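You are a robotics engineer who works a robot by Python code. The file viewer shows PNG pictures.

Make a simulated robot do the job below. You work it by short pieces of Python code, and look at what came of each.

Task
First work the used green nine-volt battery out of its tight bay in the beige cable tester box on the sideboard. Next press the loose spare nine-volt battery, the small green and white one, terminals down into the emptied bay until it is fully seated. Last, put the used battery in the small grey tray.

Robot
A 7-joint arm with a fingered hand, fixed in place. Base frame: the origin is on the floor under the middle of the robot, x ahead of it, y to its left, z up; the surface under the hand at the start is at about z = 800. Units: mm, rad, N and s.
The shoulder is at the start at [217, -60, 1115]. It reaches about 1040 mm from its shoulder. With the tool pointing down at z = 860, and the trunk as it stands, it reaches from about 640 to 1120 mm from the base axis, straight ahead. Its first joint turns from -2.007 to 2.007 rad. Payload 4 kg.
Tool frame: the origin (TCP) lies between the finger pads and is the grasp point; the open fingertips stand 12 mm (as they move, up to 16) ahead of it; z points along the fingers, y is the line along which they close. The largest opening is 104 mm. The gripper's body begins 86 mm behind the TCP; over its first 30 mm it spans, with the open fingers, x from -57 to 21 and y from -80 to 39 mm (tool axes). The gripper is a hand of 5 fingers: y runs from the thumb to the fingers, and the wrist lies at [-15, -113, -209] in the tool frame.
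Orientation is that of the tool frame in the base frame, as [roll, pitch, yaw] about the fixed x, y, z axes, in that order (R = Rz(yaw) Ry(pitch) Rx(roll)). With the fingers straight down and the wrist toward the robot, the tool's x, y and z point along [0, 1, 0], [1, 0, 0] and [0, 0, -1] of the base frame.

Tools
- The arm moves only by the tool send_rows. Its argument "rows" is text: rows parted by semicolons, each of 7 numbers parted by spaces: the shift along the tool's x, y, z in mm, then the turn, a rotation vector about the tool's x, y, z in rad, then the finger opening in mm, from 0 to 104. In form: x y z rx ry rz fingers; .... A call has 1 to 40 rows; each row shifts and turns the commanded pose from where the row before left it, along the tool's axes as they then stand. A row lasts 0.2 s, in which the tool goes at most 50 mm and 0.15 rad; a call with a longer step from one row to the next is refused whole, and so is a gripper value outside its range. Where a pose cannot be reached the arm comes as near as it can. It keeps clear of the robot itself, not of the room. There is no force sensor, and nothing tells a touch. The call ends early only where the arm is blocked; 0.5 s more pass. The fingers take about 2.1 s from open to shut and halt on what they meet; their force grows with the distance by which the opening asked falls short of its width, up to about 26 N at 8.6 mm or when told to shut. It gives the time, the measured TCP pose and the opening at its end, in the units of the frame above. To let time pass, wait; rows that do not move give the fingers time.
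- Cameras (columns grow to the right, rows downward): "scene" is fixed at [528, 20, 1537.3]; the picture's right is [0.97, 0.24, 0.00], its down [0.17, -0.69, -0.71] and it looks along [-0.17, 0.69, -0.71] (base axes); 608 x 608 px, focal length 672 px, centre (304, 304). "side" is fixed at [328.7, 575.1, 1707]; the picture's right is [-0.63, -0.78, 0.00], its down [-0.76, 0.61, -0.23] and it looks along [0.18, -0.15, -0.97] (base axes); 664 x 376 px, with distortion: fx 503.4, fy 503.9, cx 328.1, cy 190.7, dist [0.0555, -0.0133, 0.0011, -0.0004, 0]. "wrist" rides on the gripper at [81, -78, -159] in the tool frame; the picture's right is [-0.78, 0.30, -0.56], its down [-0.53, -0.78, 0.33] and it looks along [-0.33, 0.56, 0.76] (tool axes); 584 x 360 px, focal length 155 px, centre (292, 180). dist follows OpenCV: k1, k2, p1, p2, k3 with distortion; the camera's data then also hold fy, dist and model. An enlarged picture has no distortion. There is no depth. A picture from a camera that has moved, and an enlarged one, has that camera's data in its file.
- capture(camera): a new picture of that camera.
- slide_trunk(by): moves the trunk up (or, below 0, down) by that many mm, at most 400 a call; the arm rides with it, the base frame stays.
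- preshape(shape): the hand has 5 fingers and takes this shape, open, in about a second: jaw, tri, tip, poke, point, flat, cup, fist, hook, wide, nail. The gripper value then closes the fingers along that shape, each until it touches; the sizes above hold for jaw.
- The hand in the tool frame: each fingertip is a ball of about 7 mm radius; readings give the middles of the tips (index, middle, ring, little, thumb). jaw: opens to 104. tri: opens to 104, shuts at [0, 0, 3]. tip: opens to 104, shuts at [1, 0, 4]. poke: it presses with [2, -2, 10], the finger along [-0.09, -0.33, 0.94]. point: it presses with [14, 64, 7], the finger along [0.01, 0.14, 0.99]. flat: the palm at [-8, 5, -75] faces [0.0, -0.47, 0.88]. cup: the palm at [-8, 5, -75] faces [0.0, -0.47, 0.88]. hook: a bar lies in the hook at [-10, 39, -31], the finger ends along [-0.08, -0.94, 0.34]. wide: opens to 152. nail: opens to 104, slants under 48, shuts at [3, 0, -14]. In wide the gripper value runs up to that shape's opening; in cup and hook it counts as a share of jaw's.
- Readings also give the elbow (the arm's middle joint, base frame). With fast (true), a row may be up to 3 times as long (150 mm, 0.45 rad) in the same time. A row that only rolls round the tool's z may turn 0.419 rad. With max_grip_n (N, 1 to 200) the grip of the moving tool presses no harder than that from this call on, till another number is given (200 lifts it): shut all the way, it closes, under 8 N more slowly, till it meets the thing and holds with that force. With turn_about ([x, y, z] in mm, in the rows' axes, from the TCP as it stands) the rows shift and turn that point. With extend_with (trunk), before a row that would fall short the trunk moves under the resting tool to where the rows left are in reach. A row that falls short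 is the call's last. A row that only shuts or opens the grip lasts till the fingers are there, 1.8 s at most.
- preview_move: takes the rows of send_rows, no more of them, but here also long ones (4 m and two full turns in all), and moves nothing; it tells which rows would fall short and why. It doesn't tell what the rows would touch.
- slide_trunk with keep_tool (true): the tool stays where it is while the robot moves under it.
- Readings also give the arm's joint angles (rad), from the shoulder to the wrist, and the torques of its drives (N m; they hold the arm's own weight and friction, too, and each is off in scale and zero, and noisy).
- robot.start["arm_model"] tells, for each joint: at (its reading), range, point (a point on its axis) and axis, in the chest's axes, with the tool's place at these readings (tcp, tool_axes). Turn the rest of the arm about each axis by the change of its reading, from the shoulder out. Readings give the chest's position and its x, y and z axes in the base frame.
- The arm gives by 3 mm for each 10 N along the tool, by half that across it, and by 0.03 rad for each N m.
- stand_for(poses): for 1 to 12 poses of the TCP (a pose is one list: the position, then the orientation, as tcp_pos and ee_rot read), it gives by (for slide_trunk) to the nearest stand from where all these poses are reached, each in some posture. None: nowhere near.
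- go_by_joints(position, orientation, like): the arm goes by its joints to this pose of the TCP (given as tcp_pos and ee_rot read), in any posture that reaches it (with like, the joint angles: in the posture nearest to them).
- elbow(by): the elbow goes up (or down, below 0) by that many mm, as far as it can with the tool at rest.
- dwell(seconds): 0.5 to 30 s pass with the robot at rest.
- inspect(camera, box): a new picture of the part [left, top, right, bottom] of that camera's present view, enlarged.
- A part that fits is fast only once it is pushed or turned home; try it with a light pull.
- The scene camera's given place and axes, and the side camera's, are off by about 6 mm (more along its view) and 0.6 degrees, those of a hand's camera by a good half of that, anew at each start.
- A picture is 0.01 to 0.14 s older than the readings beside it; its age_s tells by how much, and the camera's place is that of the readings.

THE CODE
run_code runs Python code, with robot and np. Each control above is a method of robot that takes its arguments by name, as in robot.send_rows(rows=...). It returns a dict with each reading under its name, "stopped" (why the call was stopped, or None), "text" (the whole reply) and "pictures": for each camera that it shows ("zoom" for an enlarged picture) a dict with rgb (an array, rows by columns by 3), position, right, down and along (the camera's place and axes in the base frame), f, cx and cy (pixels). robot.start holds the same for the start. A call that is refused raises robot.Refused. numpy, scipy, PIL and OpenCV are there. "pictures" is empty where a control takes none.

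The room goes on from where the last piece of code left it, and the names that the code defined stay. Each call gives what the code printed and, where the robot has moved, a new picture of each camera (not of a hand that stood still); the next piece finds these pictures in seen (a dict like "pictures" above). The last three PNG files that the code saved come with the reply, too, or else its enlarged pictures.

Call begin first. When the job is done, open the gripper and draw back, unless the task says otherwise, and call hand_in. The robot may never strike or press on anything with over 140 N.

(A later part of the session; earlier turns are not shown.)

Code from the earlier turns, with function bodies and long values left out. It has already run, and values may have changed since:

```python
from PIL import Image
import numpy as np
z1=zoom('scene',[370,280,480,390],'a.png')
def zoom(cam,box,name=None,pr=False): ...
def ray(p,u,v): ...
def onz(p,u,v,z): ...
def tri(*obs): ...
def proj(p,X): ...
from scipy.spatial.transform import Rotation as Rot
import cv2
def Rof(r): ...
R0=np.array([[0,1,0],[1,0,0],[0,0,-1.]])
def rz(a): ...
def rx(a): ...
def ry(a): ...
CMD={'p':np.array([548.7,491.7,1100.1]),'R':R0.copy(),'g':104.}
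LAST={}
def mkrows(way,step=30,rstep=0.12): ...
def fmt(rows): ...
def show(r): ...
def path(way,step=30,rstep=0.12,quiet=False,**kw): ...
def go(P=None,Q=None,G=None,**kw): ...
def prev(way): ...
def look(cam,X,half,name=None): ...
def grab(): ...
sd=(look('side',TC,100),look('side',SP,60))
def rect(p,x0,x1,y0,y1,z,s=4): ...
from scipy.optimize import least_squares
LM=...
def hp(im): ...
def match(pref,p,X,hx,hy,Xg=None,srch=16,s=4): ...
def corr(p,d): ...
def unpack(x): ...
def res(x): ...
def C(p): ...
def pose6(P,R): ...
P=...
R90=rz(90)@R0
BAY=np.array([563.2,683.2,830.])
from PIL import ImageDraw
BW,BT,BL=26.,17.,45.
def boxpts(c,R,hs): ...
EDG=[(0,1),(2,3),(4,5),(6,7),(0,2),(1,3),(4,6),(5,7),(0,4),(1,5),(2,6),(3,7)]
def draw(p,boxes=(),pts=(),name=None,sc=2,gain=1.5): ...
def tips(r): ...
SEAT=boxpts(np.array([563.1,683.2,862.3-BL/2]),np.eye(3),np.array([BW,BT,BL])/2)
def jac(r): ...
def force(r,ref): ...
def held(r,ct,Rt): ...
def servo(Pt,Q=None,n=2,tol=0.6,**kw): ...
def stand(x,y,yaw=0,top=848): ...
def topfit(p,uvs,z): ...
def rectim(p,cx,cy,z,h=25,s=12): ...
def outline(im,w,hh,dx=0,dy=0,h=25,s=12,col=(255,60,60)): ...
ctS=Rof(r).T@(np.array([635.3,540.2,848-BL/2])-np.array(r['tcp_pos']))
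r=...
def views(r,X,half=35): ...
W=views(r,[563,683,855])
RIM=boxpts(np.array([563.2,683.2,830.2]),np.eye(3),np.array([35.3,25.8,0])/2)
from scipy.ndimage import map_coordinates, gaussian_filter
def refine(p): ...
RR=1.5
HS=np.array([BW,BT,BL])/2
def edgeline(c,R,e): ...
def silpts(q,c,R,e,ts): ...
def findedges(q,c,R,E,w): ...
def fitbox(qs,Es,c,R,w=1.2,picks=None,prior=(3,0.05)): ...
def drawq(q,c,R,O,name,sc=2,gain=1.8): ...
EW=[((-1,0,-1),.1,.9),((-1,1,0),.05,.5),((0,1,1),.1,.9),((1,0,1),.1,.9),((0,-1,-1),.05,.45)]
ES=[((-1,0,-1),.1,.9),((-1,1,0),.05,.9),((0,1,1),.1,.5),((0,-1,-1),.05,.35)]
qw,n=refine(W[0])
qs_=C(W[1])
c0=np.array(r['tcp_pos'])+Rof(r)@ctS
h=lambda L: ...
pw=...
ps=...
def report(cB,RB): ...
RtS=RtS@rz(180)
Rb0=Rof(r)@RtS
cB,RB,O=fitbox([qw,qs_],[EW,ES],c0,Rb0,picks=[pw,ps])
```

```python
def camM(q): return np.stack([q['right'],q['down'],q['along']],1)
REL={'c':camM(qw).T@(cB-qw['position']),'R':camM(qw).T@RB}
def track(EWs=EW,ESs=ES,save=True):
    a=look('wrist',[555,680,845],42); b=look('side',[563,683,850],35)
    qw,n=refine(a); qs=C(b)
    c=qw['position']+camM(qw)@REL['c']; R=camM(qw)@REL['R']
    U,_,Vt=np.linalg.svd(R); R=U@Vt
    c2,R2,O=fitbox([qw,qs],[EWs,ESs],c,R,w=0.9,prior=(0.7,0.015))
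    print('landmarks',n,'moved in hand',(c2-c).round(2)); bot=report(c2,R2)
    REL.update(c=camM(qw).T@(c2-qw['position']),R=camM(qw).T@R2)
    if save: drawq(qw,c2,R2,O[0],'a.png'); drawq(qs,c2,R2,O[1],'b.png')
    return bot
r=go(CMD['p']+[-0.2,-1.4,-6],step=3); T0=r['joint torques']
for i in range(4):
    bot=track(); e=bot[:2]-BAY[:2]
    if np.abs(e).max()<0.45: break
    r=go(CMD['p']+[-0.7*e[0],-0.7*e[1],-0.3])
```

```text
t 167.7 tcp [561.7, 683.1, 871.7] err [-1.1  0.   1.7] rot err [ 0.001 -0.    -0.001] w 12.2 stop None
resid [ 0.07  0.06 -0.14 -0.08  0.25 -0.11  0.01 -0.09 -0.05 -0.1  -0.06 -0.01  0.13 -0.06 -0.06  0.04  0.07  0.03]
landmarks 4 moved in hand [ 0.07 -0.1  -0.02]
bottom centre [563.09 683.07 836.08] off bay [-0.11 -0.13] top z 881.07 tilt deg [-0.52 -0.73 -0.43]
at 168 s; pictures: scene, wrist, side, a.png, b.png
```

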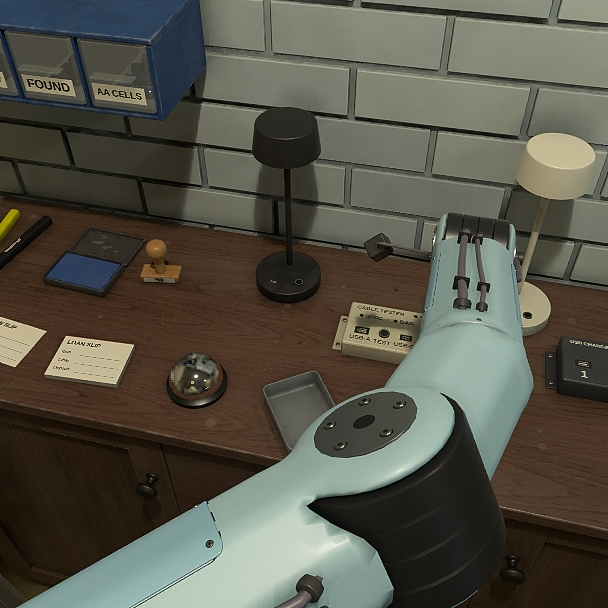

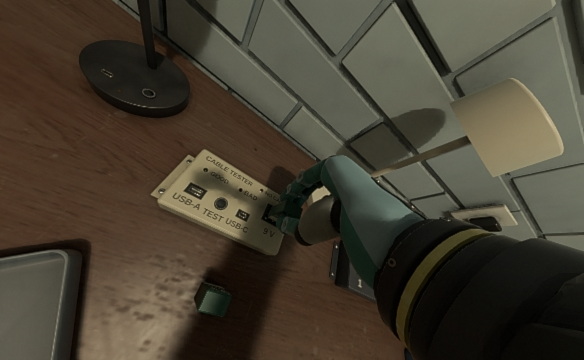

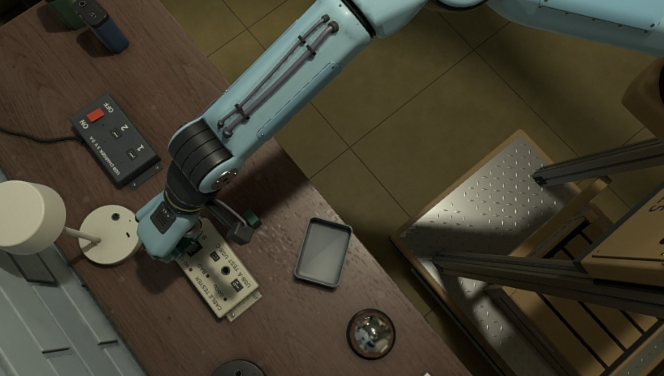

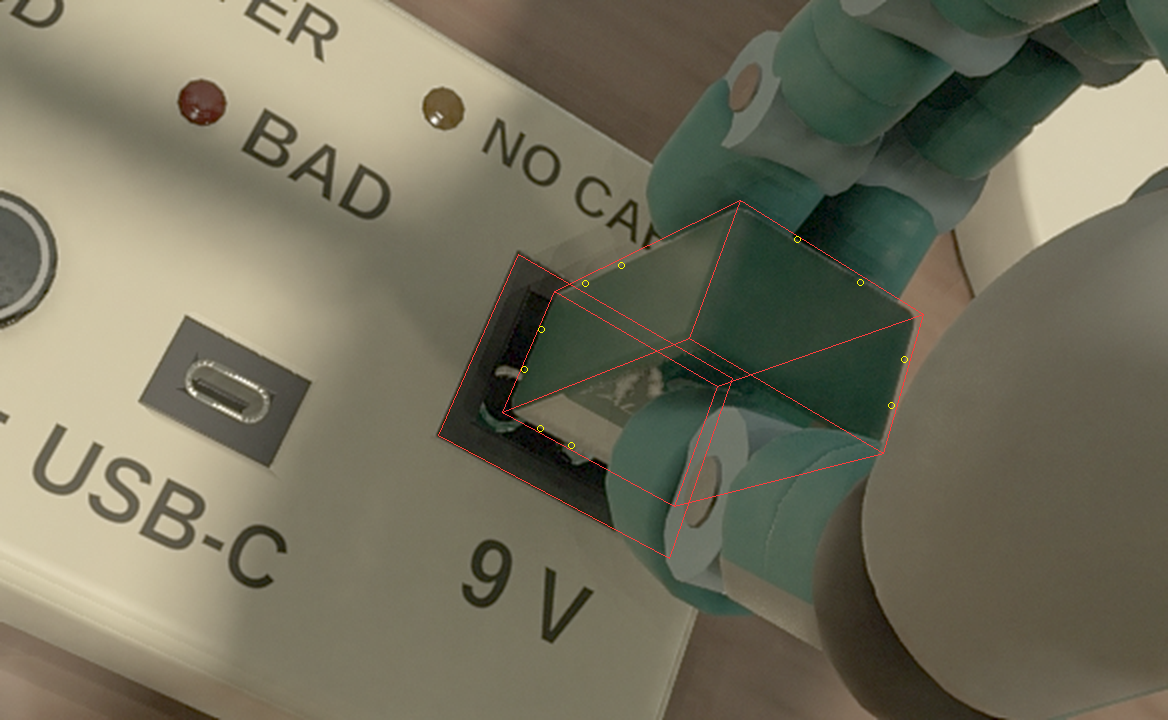

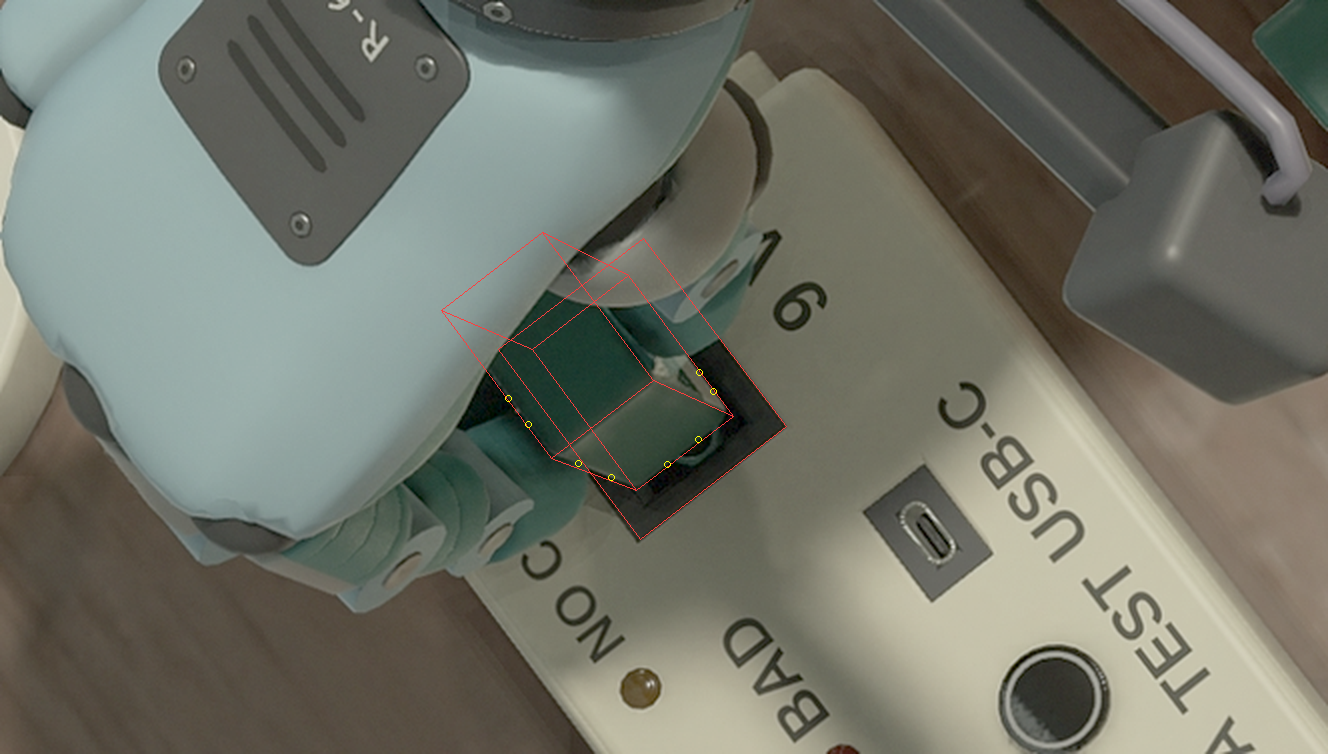

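```python
for i in range(6):
    r=go(CMD['p']+[0,0,-2]); f=force(r,T0); print(f)
    if f[2]<-6: break
bot=track([e for e in EW if e[0][2]!=-1]+[((-1,-1,0),.3,.5)][:0],[((-1,1,0),.3,.9),((0,1,1),.1,.5)])
```

```text
t 168.2 tcp [562.0, 683.2, 869.9] err [-0.8  0.1  1.9] rot err [ 0.001 -0.    -0.001] w 12.2 stop None
[-0.   0.4 -0.1]
t 168.7 tcp [561.9, 683.0, 868.1] err [-0.9 -0.1  2.1] rot err [ 0.001 -0.    -0.001] w 12.2 stop None
[ 0.1 -0.3  0.1]
t 169.2 tcp [562.5, 682.9, 867.3] err [-0.3 -0.2  3.3] rot err [ 0.001 -0.    -0.001] w 11.7 stop None
[-0.   0.8 -0.3]
t 169.8 tcp [562.5, 684.1, 866.0] err [-0.3  1.   4. ] rot err [ 0.001 -0.    -0.001] w 11.7 stop None
[-0.5 -0.   0.6]
t 170.4 tcp [561.6, 683.8, 863.5] err [-1.2  0.7  3.5] rot err [ 0.003 -0.    -0.001] w 11.7 stop None
[-0.2  0.  -0.2]
t 171.0 tcp [562.0, 683.9, 861.1] err [-0.8  0.8  3.1] rot err [ 0.003 -0.    -0.001] w 11.7 stop None
[ 0.  -0.2  0. ]
resid [ 0.25 -0.2  -0.08  0.02  0.07 -0.08  0.07 -0.08 -0.14  0.31]
landmarks 4 moved in hand [-0.09  0.14 -0.21]
bottom centre [564.04 683.15 825.36] off bay [ 0.84 -0.05] top z 870.36 tilt deg [ 0.01 -0.22 -0.01]
at 171 s; pictures: scene, wrist, side, a.png, b.png
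```

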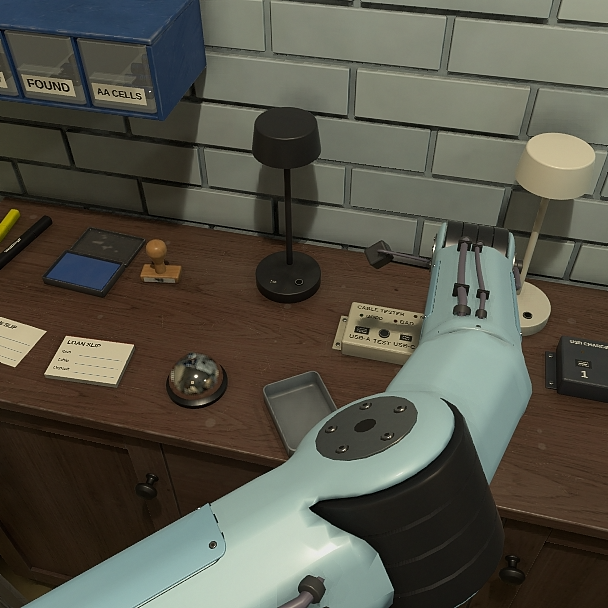

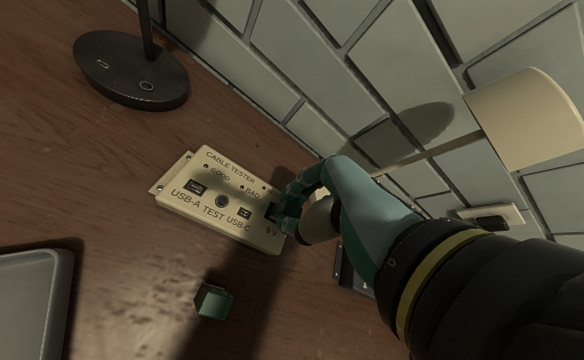

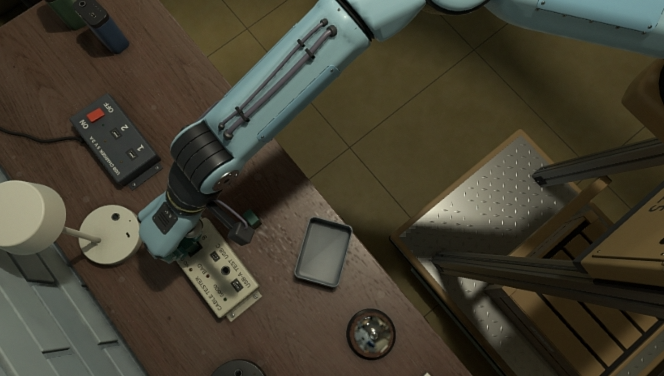

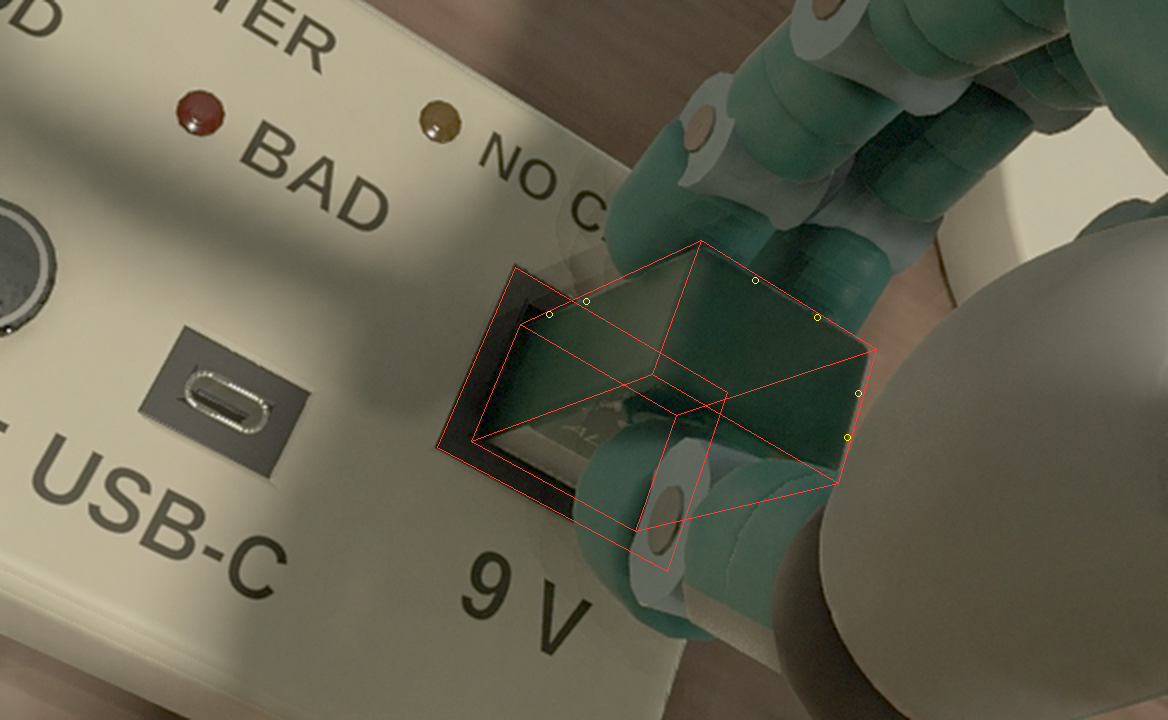

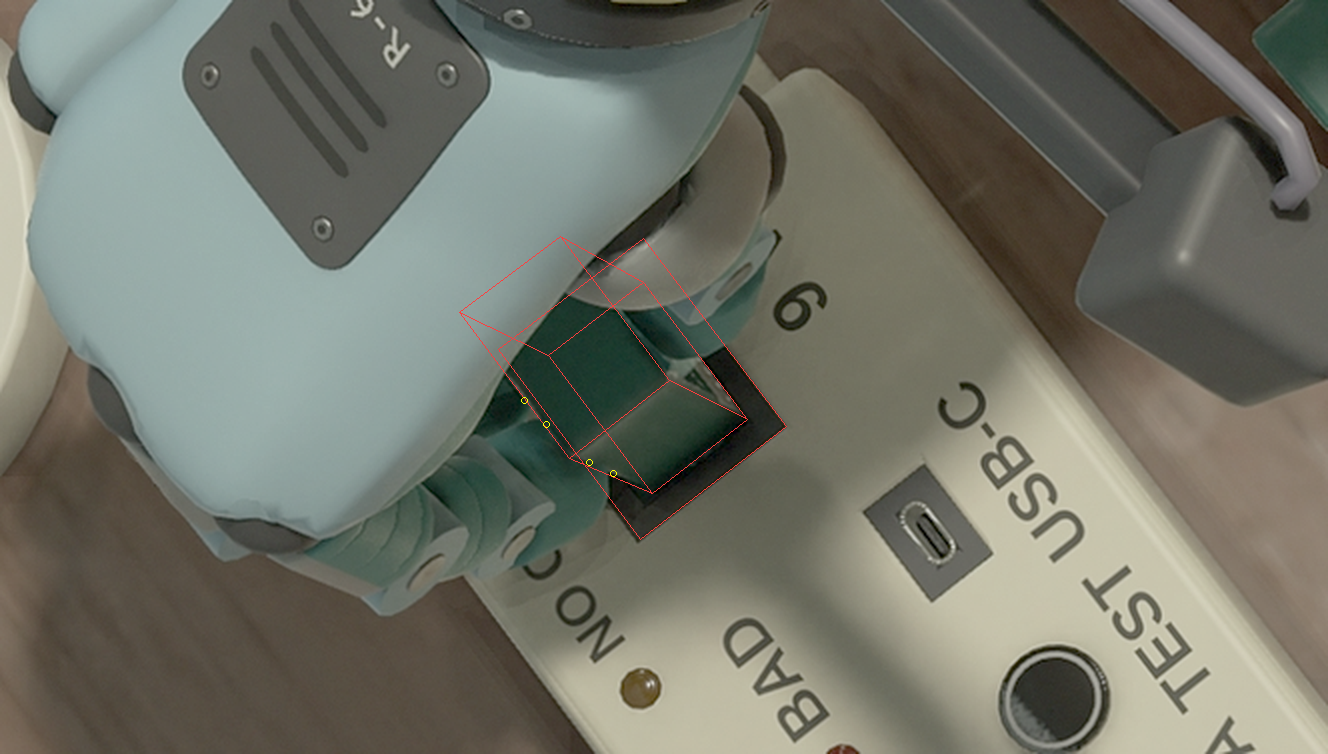

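```python
for i in range(8):
    r=go(CMD['p']+[-0.3 if i==0 else 0,0,-2],max_grip_n=22); f=force(r,T0); print(f,r['fingertips'][0],r['fingertips'][4])
    if f[2]<-16: break
EW2=[((-1,1,0),.35,.6),((0,1,1),.1,.9),((1,0,1),.1,.9)]; ES2=[((-1,1,0),.4,.9),((0,1,1),.1,.4)]
bot=track(EW2,ES2)
```

```text
t 171.4 tcp [563.5, 682.1, 859.4] err [ 1.  -1.   3.4] rot err [ 0.003 -0.    -0.001] w 11.6 stop None
[-0.5 -2.5  1.6] [10.3, 12.5, 3.9] [0.7, -14.5, 1.8]
t 172.0 tcp [562.4, 683.0, 856.5] err [-0.1 -0.1  2.5] rot err [ 0.003 -0.    -0.001] w 11.7 stop None
[ 0.1 -1.  -1. ] [10.3, 12.5, 3.9] [0.7, -14.5, 1.8]
t 172.5 tcp [563.2, 682.0, 854.8] err [ 0.7 -1.1  2.8] rot err [ 0.003 -0.    -0.001] w 11.7 stop None
[-0.  -0.1 -0.3] [10.3, 12.5, 3.9] [0.7, -14.5, 1.8]
t 172.9 tcp [563.0, 684.3, 853.8] err [0.5 1.2 3.8] rot err [ 0.003 -0.    -0.001] w 11.7 stop None
[-0.5 -0.5 -2.4] [10.3, 12.5, 3.9] [0.7, -14.5, 1.8]
t 173.3 tcp [562.6, 684.0, 853.6] err [0.1 0.9 5.6] rot err [ 0.003 -0.001 -0.001] w 11.8 stop None
[-1.5 -2.5 -4.8] [10.3, 12.5, 3.9] [0.7, -14.5, 1.8]
t 173.7 tcp [562.6, 684.3, 853.4] err [0.1 1.2 7.4] rot err [ 0.006 -0.002 -0.005] w 11.8 stop None
[-1.9  0.3 -9.2] [10.3, 12.5, 3.9] [0.7, -14.5, 1.8]
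t 174.3 tcp [562.1, 684.3, 852.1] err [-0.4  1.2  8.1] rot err [ 0.006 -0.002 -0.005] w 11.7 stop None
[ -2.2  -2.  -12.8] [10.3, 12.5, 3.9] [0.7, -14.5, 1.8]
t 174.9 tcp [562.4, 684.4, 851.9] err [-0.1  1.3  9.9] rot err [ 0.007 -0.001 -0.003] w 12.3 stop None
[ -1.3  -1.6 -15.6] [9.0, 11.5, 4.5] [0.7, -14.5, 1.8]
resid [ 0.24 -0.19  0.14  0.06  0.02 -0.06 -0.04 -0.03 -0.   -0.11]
landmarks 4 moved in hand [-0.18  0.01  1.4 ]
bottom centre [563.16 683.66 818.55] off bay [-0.04  0.46] top z 863.55 tilt deg [ 0.07 -0.1   0.23]
at 175 s; pictures: scene, wrist, side, a.png, b.png
```

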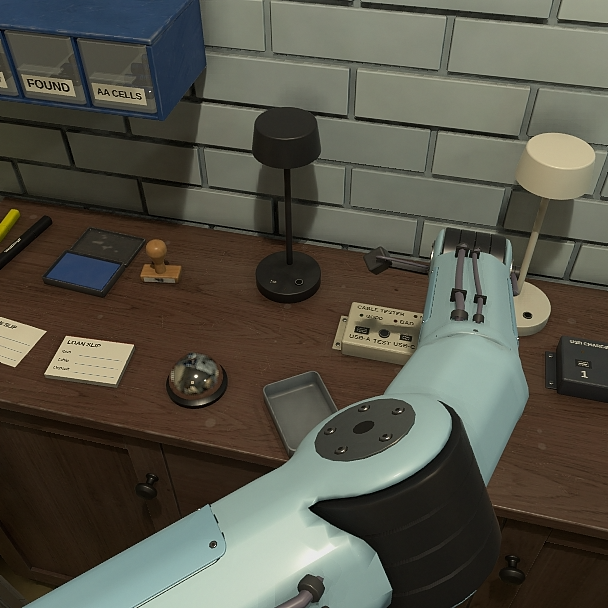

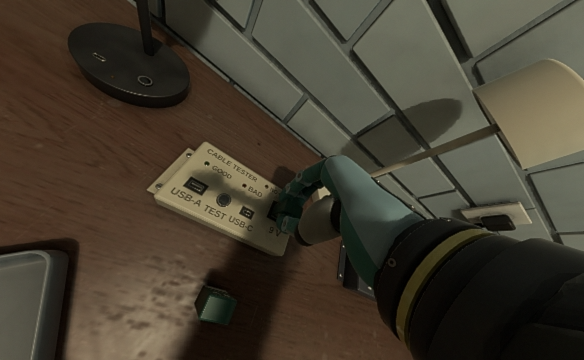

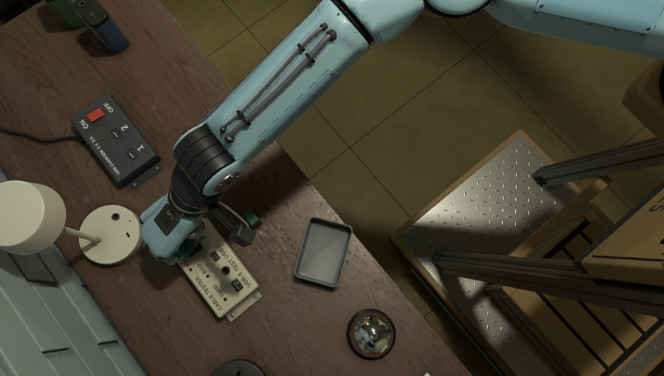

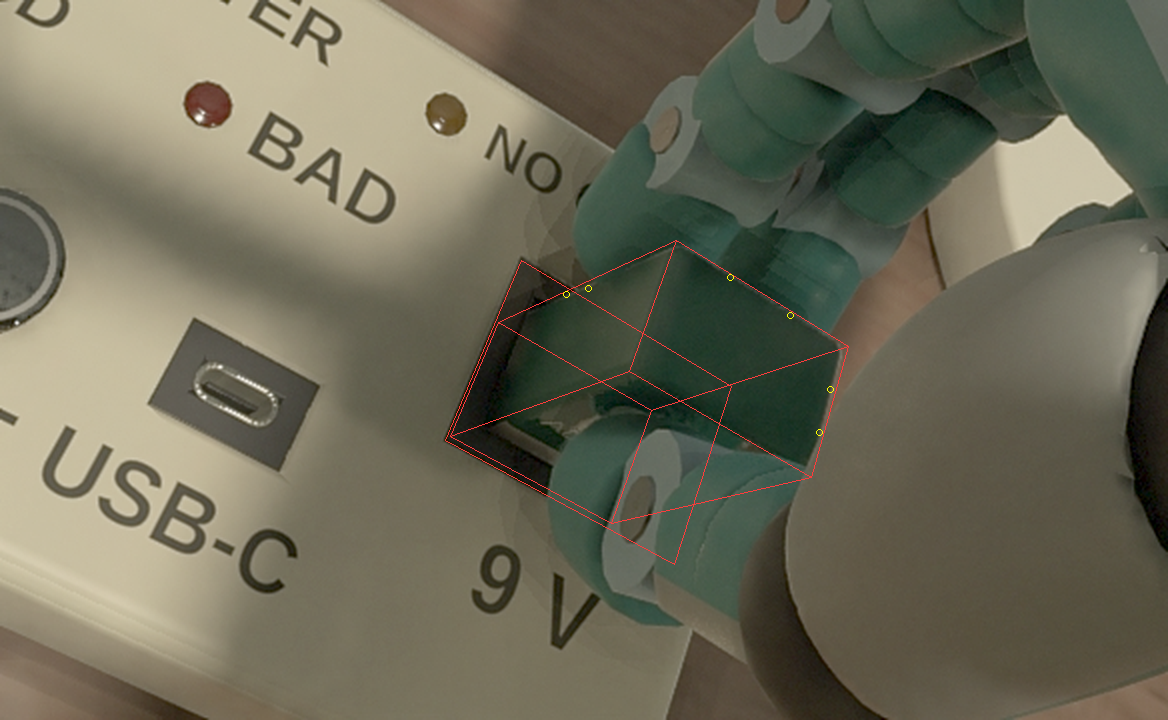

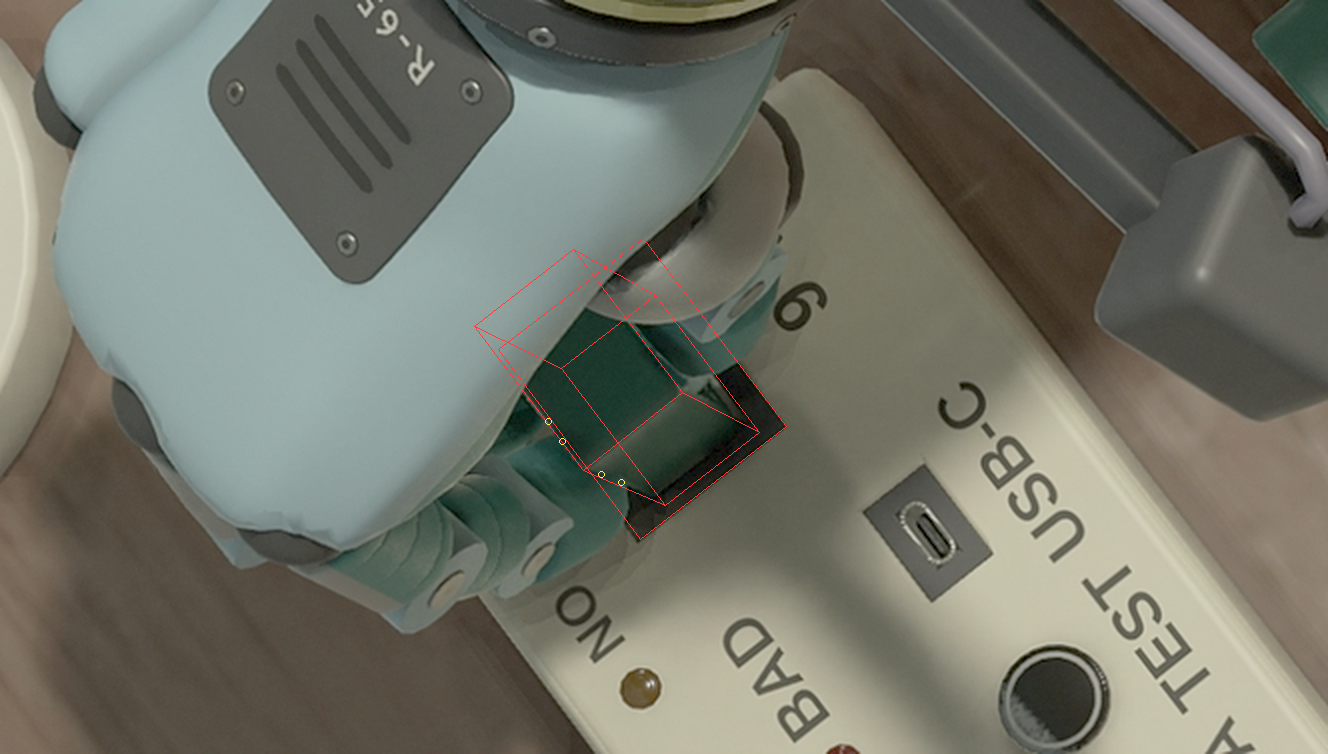

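```python
r=go(CMD['p']+[0,0,7]); print(force(r,T0))
r=path([(None,None,g) for g in (10,20,32,44)])
r=go([563,683,920],step=12)
r=go([600,560,950],rz(150)@R0)
def cmp_seat():
    z=zoom('scene',[370,280,480,390]); z['cam']='scene'
    out=[]
    for p in (z1,z):
        q=C(p); xs=np.arange(540,586,1/12); zs=np.arange(870,822,-1/12); X,Z=np.meshgrid(xs,zs)
        uv=proj(q,np.stack([X,np.full_like(X,674.7),Z],-1)).astype(np.float32)
        out.append(cv2.remap(p['rgb'],uv[...,0]-.5,uv[...,1]-.5,cv2.INTER_CUBIC))
    A,B=[hp(o) for o in out]; y0,y1,x0_,x1_=190,450,140,410
    Cc=cv2.matchTemplate(B[y0-60:y1+60,x0_-40:x1_+40],A[y0:y1,x0_:x1_],cv2.TM_CCOEFF_NORMED); j,i=np.unravel_index(np.argmax(Cc),Cc.shape)
    print('label higher than at the start by',(60-j)/12,'mm; right by',(i-40)/12,'score',Cc.max())
    Image.fromarray((255*(np.hstack(out)/255.)**(1/1.6)).astype(np.uint8)).save('a.png'); return z
z=cmp_seat()
```

```text
t 175.4 tcp [562.1, 684.1, 852.4] err [-0.4  1.   3.4] rot err [ 0.004  0.001 -0.003] w 12.3 stop None
[-1.1 -2.7 -4.4]
t 177.8 tcp [561.9, 682.7, 851.8] err [-0.6 -0.4  2.8] rot err [ 0.003  0.001 -0.003] w 43.1 stop None
t 179.6 tcp [563.5, 683.2, 923.2] err [0.5 0.2 3.2] rot err [ 0.003  0.001 -0.003] w 43.1 stop None
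t 181.9 tcp [598.0, 560.2, 950.1] err [-2.   0.2  0.1] rot err [0.003 0.006 0.001] w 43.2 stop None
label higher than at the start by 2.25 mm; right by 1.3333333333333333 score 0.14791095
at 182 s; pictures: scene, wrist, side, a.png
```

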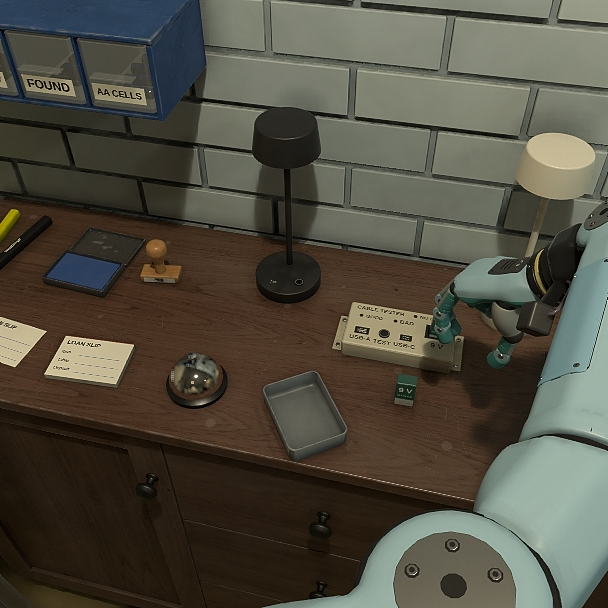

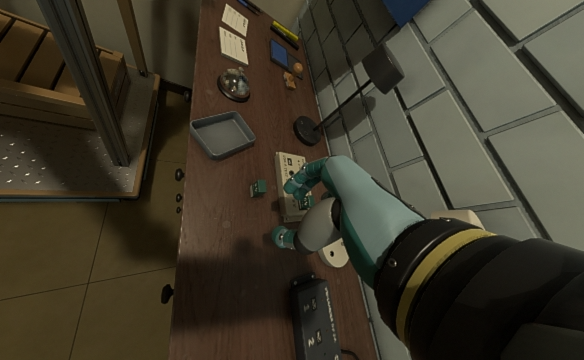

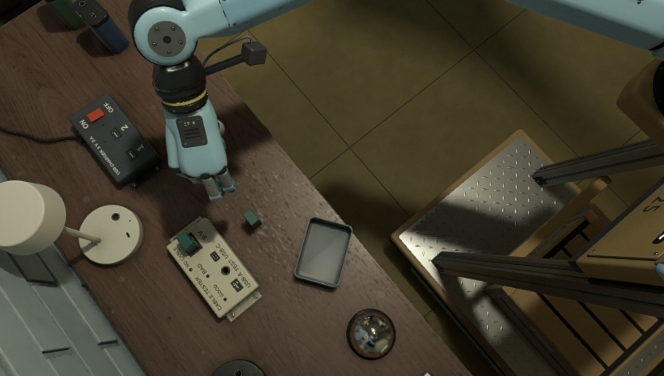

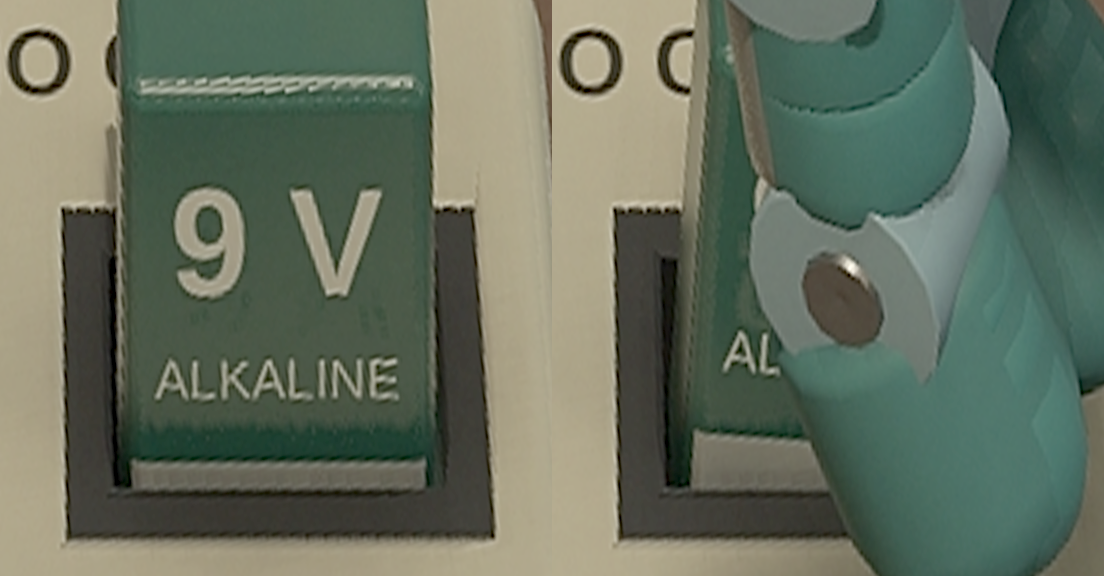

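```python
r=go([570,660,930],R90)
r=robot.preshape(shape='poke'); CMD['g']=0
r=robot.dwell(seconds=1.5); LAST.update(r); print(r['fingertips'],r['gripper_width'])
ti=np.array(r['fingertips'][0])
r=go(np.array([563.4,683.2,885])-R90@ti,G=0,step=12,max_grip_n=200); print(r['fingertips'])
ti=np.array(r['fingertips'][0])
r=servo(np.array([563.4,683.2,878])-R90@ti); print(tips(r).round(1))
a=look('wrist',[563,683,865],40); draw(a,[SEAT],tips(r),'a.png')
b=look('side',[563,683,865],40); draw(b,[SEAT],tips(r),'b.png')
```

```text
t 184.3 tcp [569.8, 659.8, 931.8] err [-0.2 -0.2  1.8] rot err [-0.003  0.005 -0.002] w 43.2 stop None
[[2.4, -0.4, 2.4], [-8.7, -4.2, -47.3], [-25.2, -6.8, -55.2], [-36.7, -9.2, -62.3], [6.6, -2.2, -40.9]] 0.0
t 189.0 tcp [566.2, 681.9, 887.0] err [ 0.4 -1.7 -0.4] rot err [-0.003  0.004  0.001] w 0.0 stop None
[[2.4, -0.4, 2.4], [-8.7, -4.2, -47.3], [-25.2, -6.8, -55.2], [-36.7, -9.2, -62.3], [6.6, -2.2, -40.9]]
servo miss [-1.7 -0.9  0. ]
t 190.8 tcp [564.1, 682.7, 880.4] err [-1.6 -0.5  1.2] rot err [-0.003  0.004  0.001] w 0.0 stop None
[[561.7 682.3 878. ]
 [573.  678.6 927.7]
 [589.5 676.1 935.5]
 [601.1 673.7 942.6]
 [557.7 680.6 921.3]]
at 191 s; pictures: scene, wrist, side, a.png, b.png
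```

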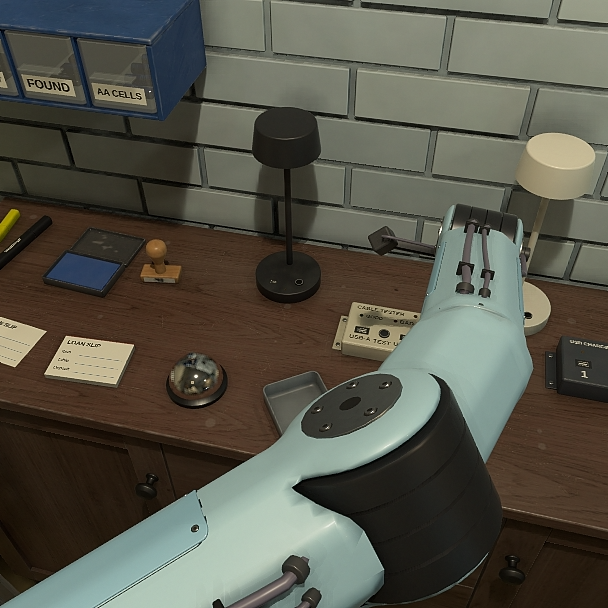

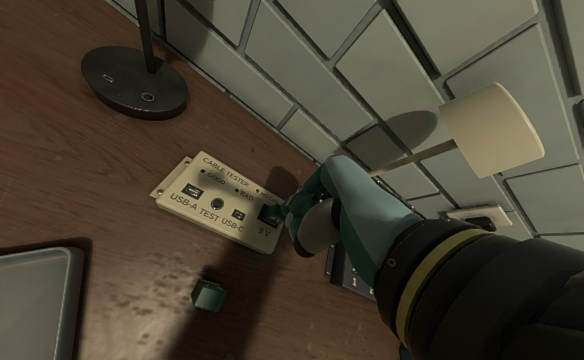

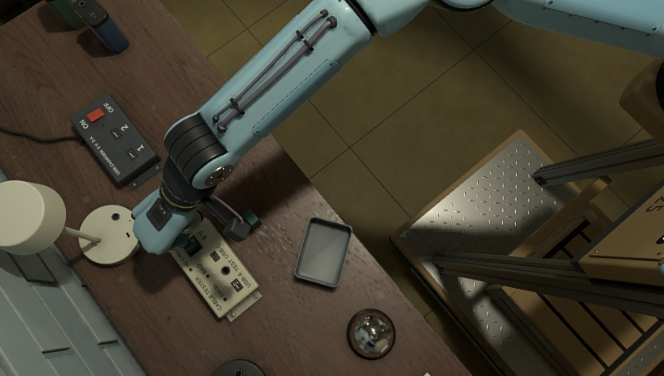

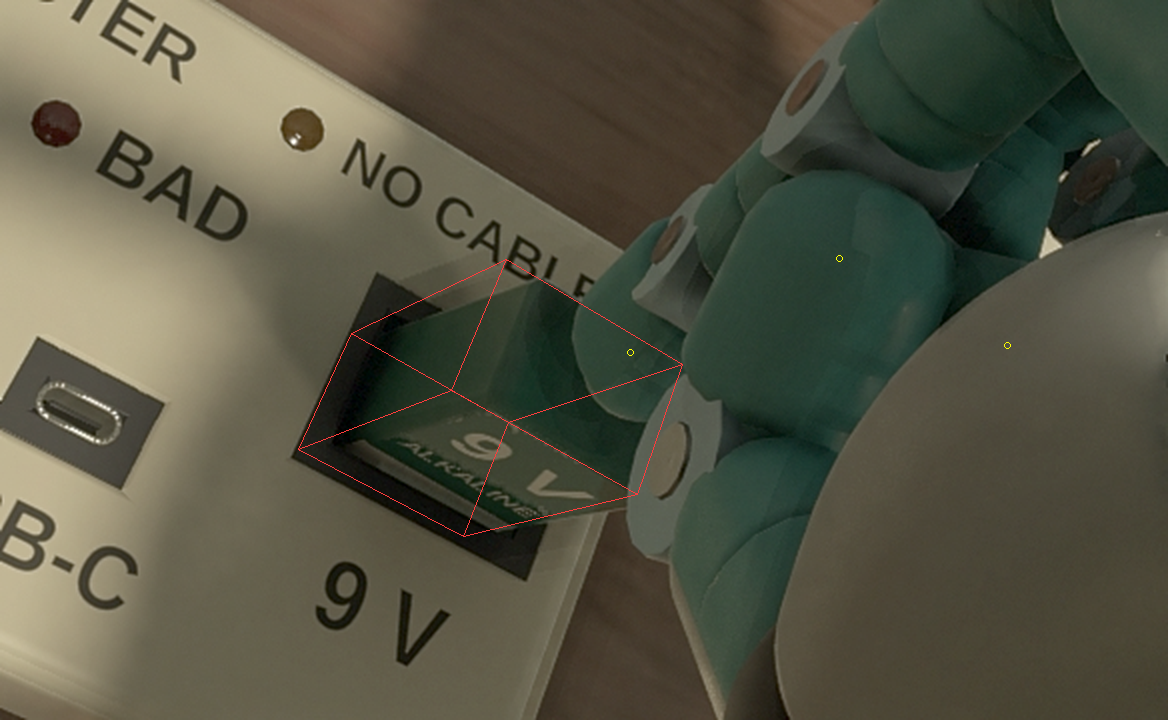

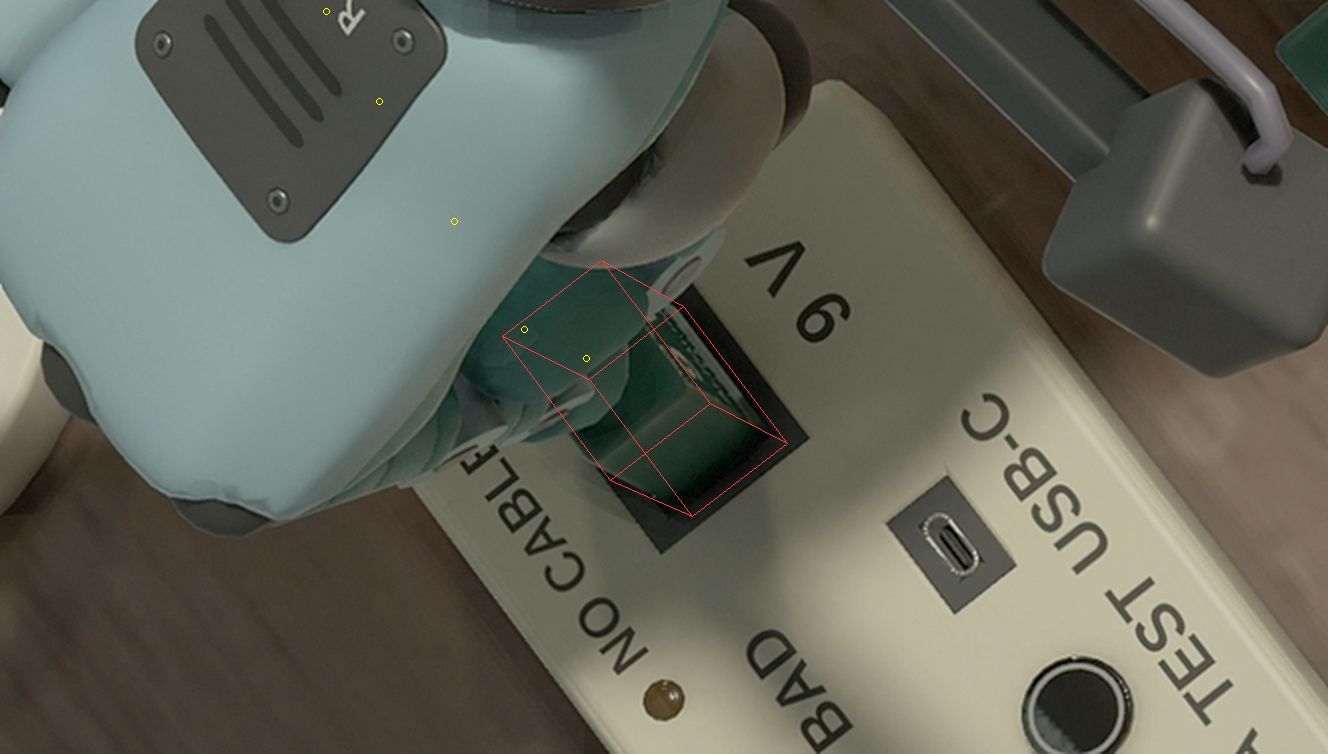

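```python
r=go(CMD['p']+[0.8,0.3,-3]); T0=r['joint torques']
for i in range(12):
    r=go(CMD['p']+[0,0,-2],quiet=True); f=force(r,T0); print('cmd z',round(CMD['p'][2],1),'tcp',r['tcp_pos'],'tip',tips(r)[0].round(1),'F',f,r['stopped'])
    t=tips(r)[0]
    if f[2]<-30 or abs(t[1]-683.2)>4.5 or abs(t[0]-563.5)>6 or r['stopped']: break
a=look('wrist',[563,683,855],40); draw(a,[SEAT],tips(r),'a.png')
b=look('side',[563,683,865],40); draw(b,[SEAT],tips(r),'b.png')
```

```text
t 191.4 tcp [568.3, 683.9, 878.8] err [1.8 0.4 2.6] rot err [-0.003  0.004  0.001] w 0.0 stop None
cmd z 874.2 tcp [567.1, 684.6, 876.6] tip [564.7 684.2 874.2] F [-0.2 -0.7 -0.4] None
cmd z 872.2 tcp [566.1, 683.1, 873.9] tip [563.7 682.7 871.5] F [-0.4 -1.6 -0.6] None
cmd z 870.2 tcp [566.5, 683.2, 874.1] tip [564.8 684.  870.4] F [-0.2 -2.7 -4.8] None
cmd z 868.2 tcp [566.3, 683.1, 873.7] tip [564.9 682.3 870.6] F [ 0.3 -1.1 -6.6] None
cmd z 866.2 tcp [565.2, 684.3, 874.1] tip [563.8 683.5 871. ] F [  0.3  -1.2 -11.7] None
cmd z 864.2 tcp [566.5, 684.6, 872.4] tip [563.4 683.8 871.4] F [ -0.3  -1.6 -13.1] None
cmd z 862.2 tcp [568.4, 683.7, 871.8] tip [566.7 682.6 868.6] F [ -1.4  -1.4 -18.1] None
cmd z 860.2 tcp [566.7, 684.5, 873.7] tip [563.2 683.1 870.3] F [ -1.5  -1.5 -19.8] None
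cmd z 858.2 tcp [566.7, 684.9, 874.0] tip [564.5 683.5 870.8] F [ -2.6  -4.4 -24.1] None
cmd z 856.2 tcp [567.4, 684.8, 873.0] tip [565.2 683.9 870.4] F [ -3.5  -3.9 -30.1] None
at 198 s; pictures: scene, wrist, side, a.png, b.png
```

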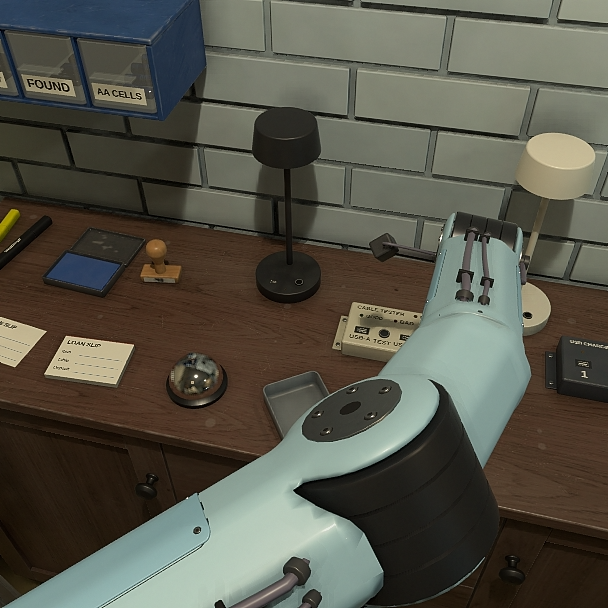

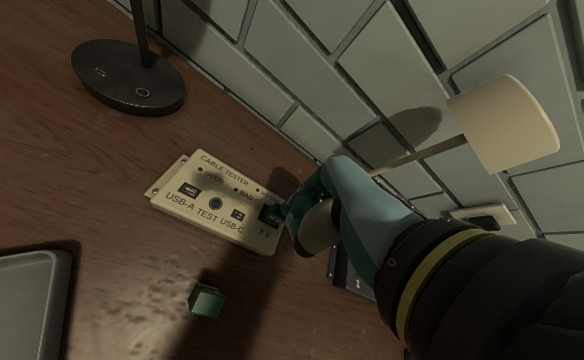

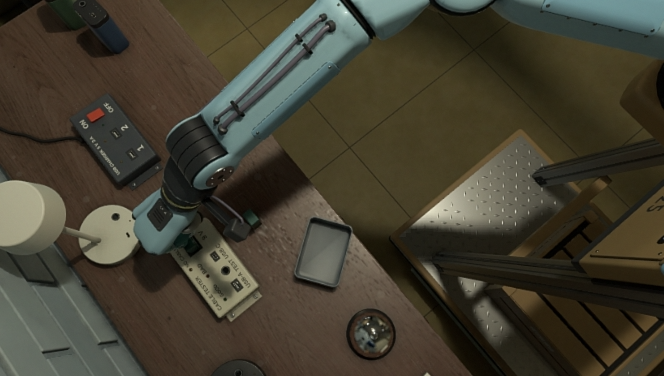

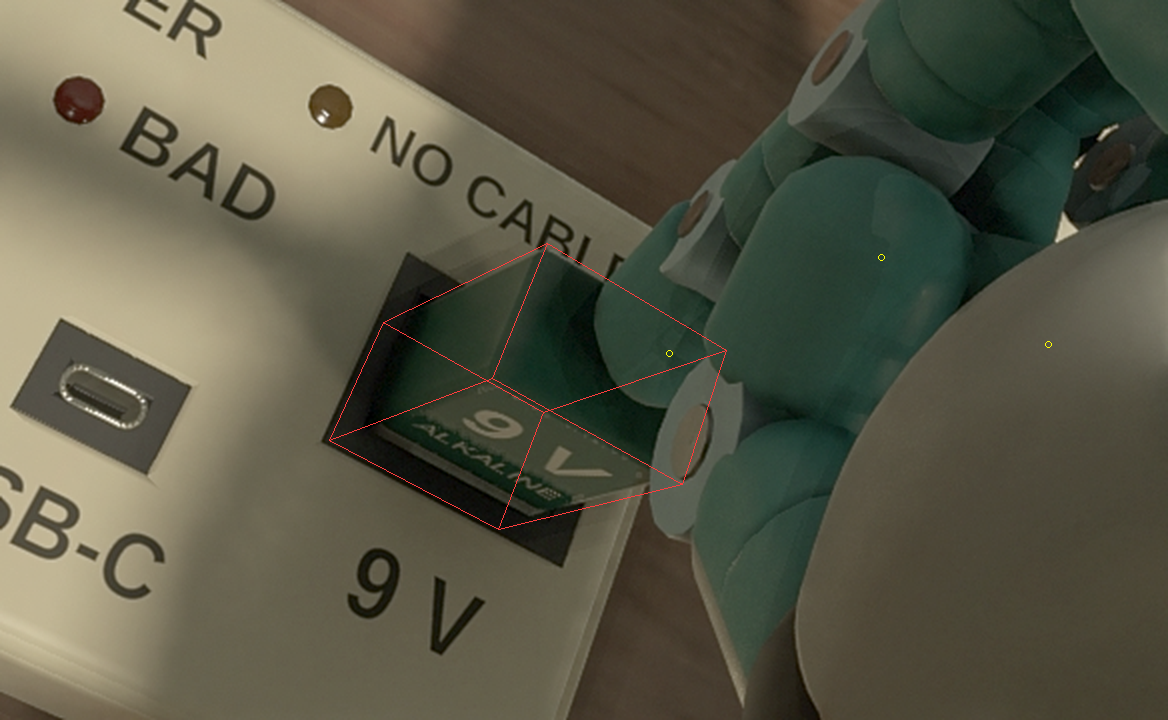

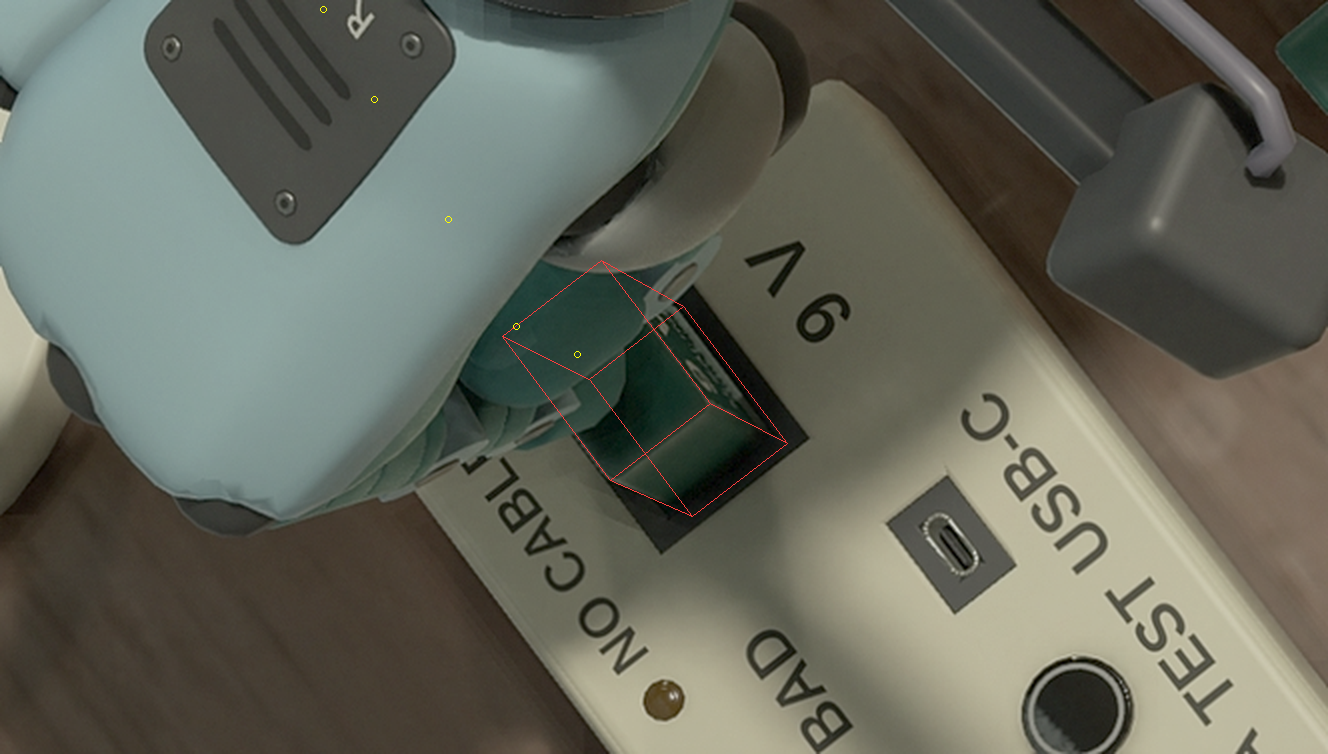

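```python
r=go(CMD['p']+[0,0,20],step=5)
r=go([566,683,920],step=15)
r=go([650,540,930],rz(150)@R0)
z=cmp_seat()
```

```text
t 199.0 tcp [566.8, 683.0, 879.6] err [ 0.3 -0.5  3.4] rot err [-0.002  0.002 -0.002] w 0.0 stop None
t 200.3 tcp [566.5, 683.3, 922.5] err [0.5 0.3 2.5] rot err [-0.002  0.002 -0.002] w 0.0 stop None
t 202.8 tcp [647.5, 539.3, 930.3] err [-2.5 -0.7  0.3] rot err [ 0.005  0.001 -0.002] w 0.0 stop None
label higher than at the start by 0.0 mm; right by 0.0 score 0.9853148
at 203 s; pictures: scene, wrist, side, a.png
```

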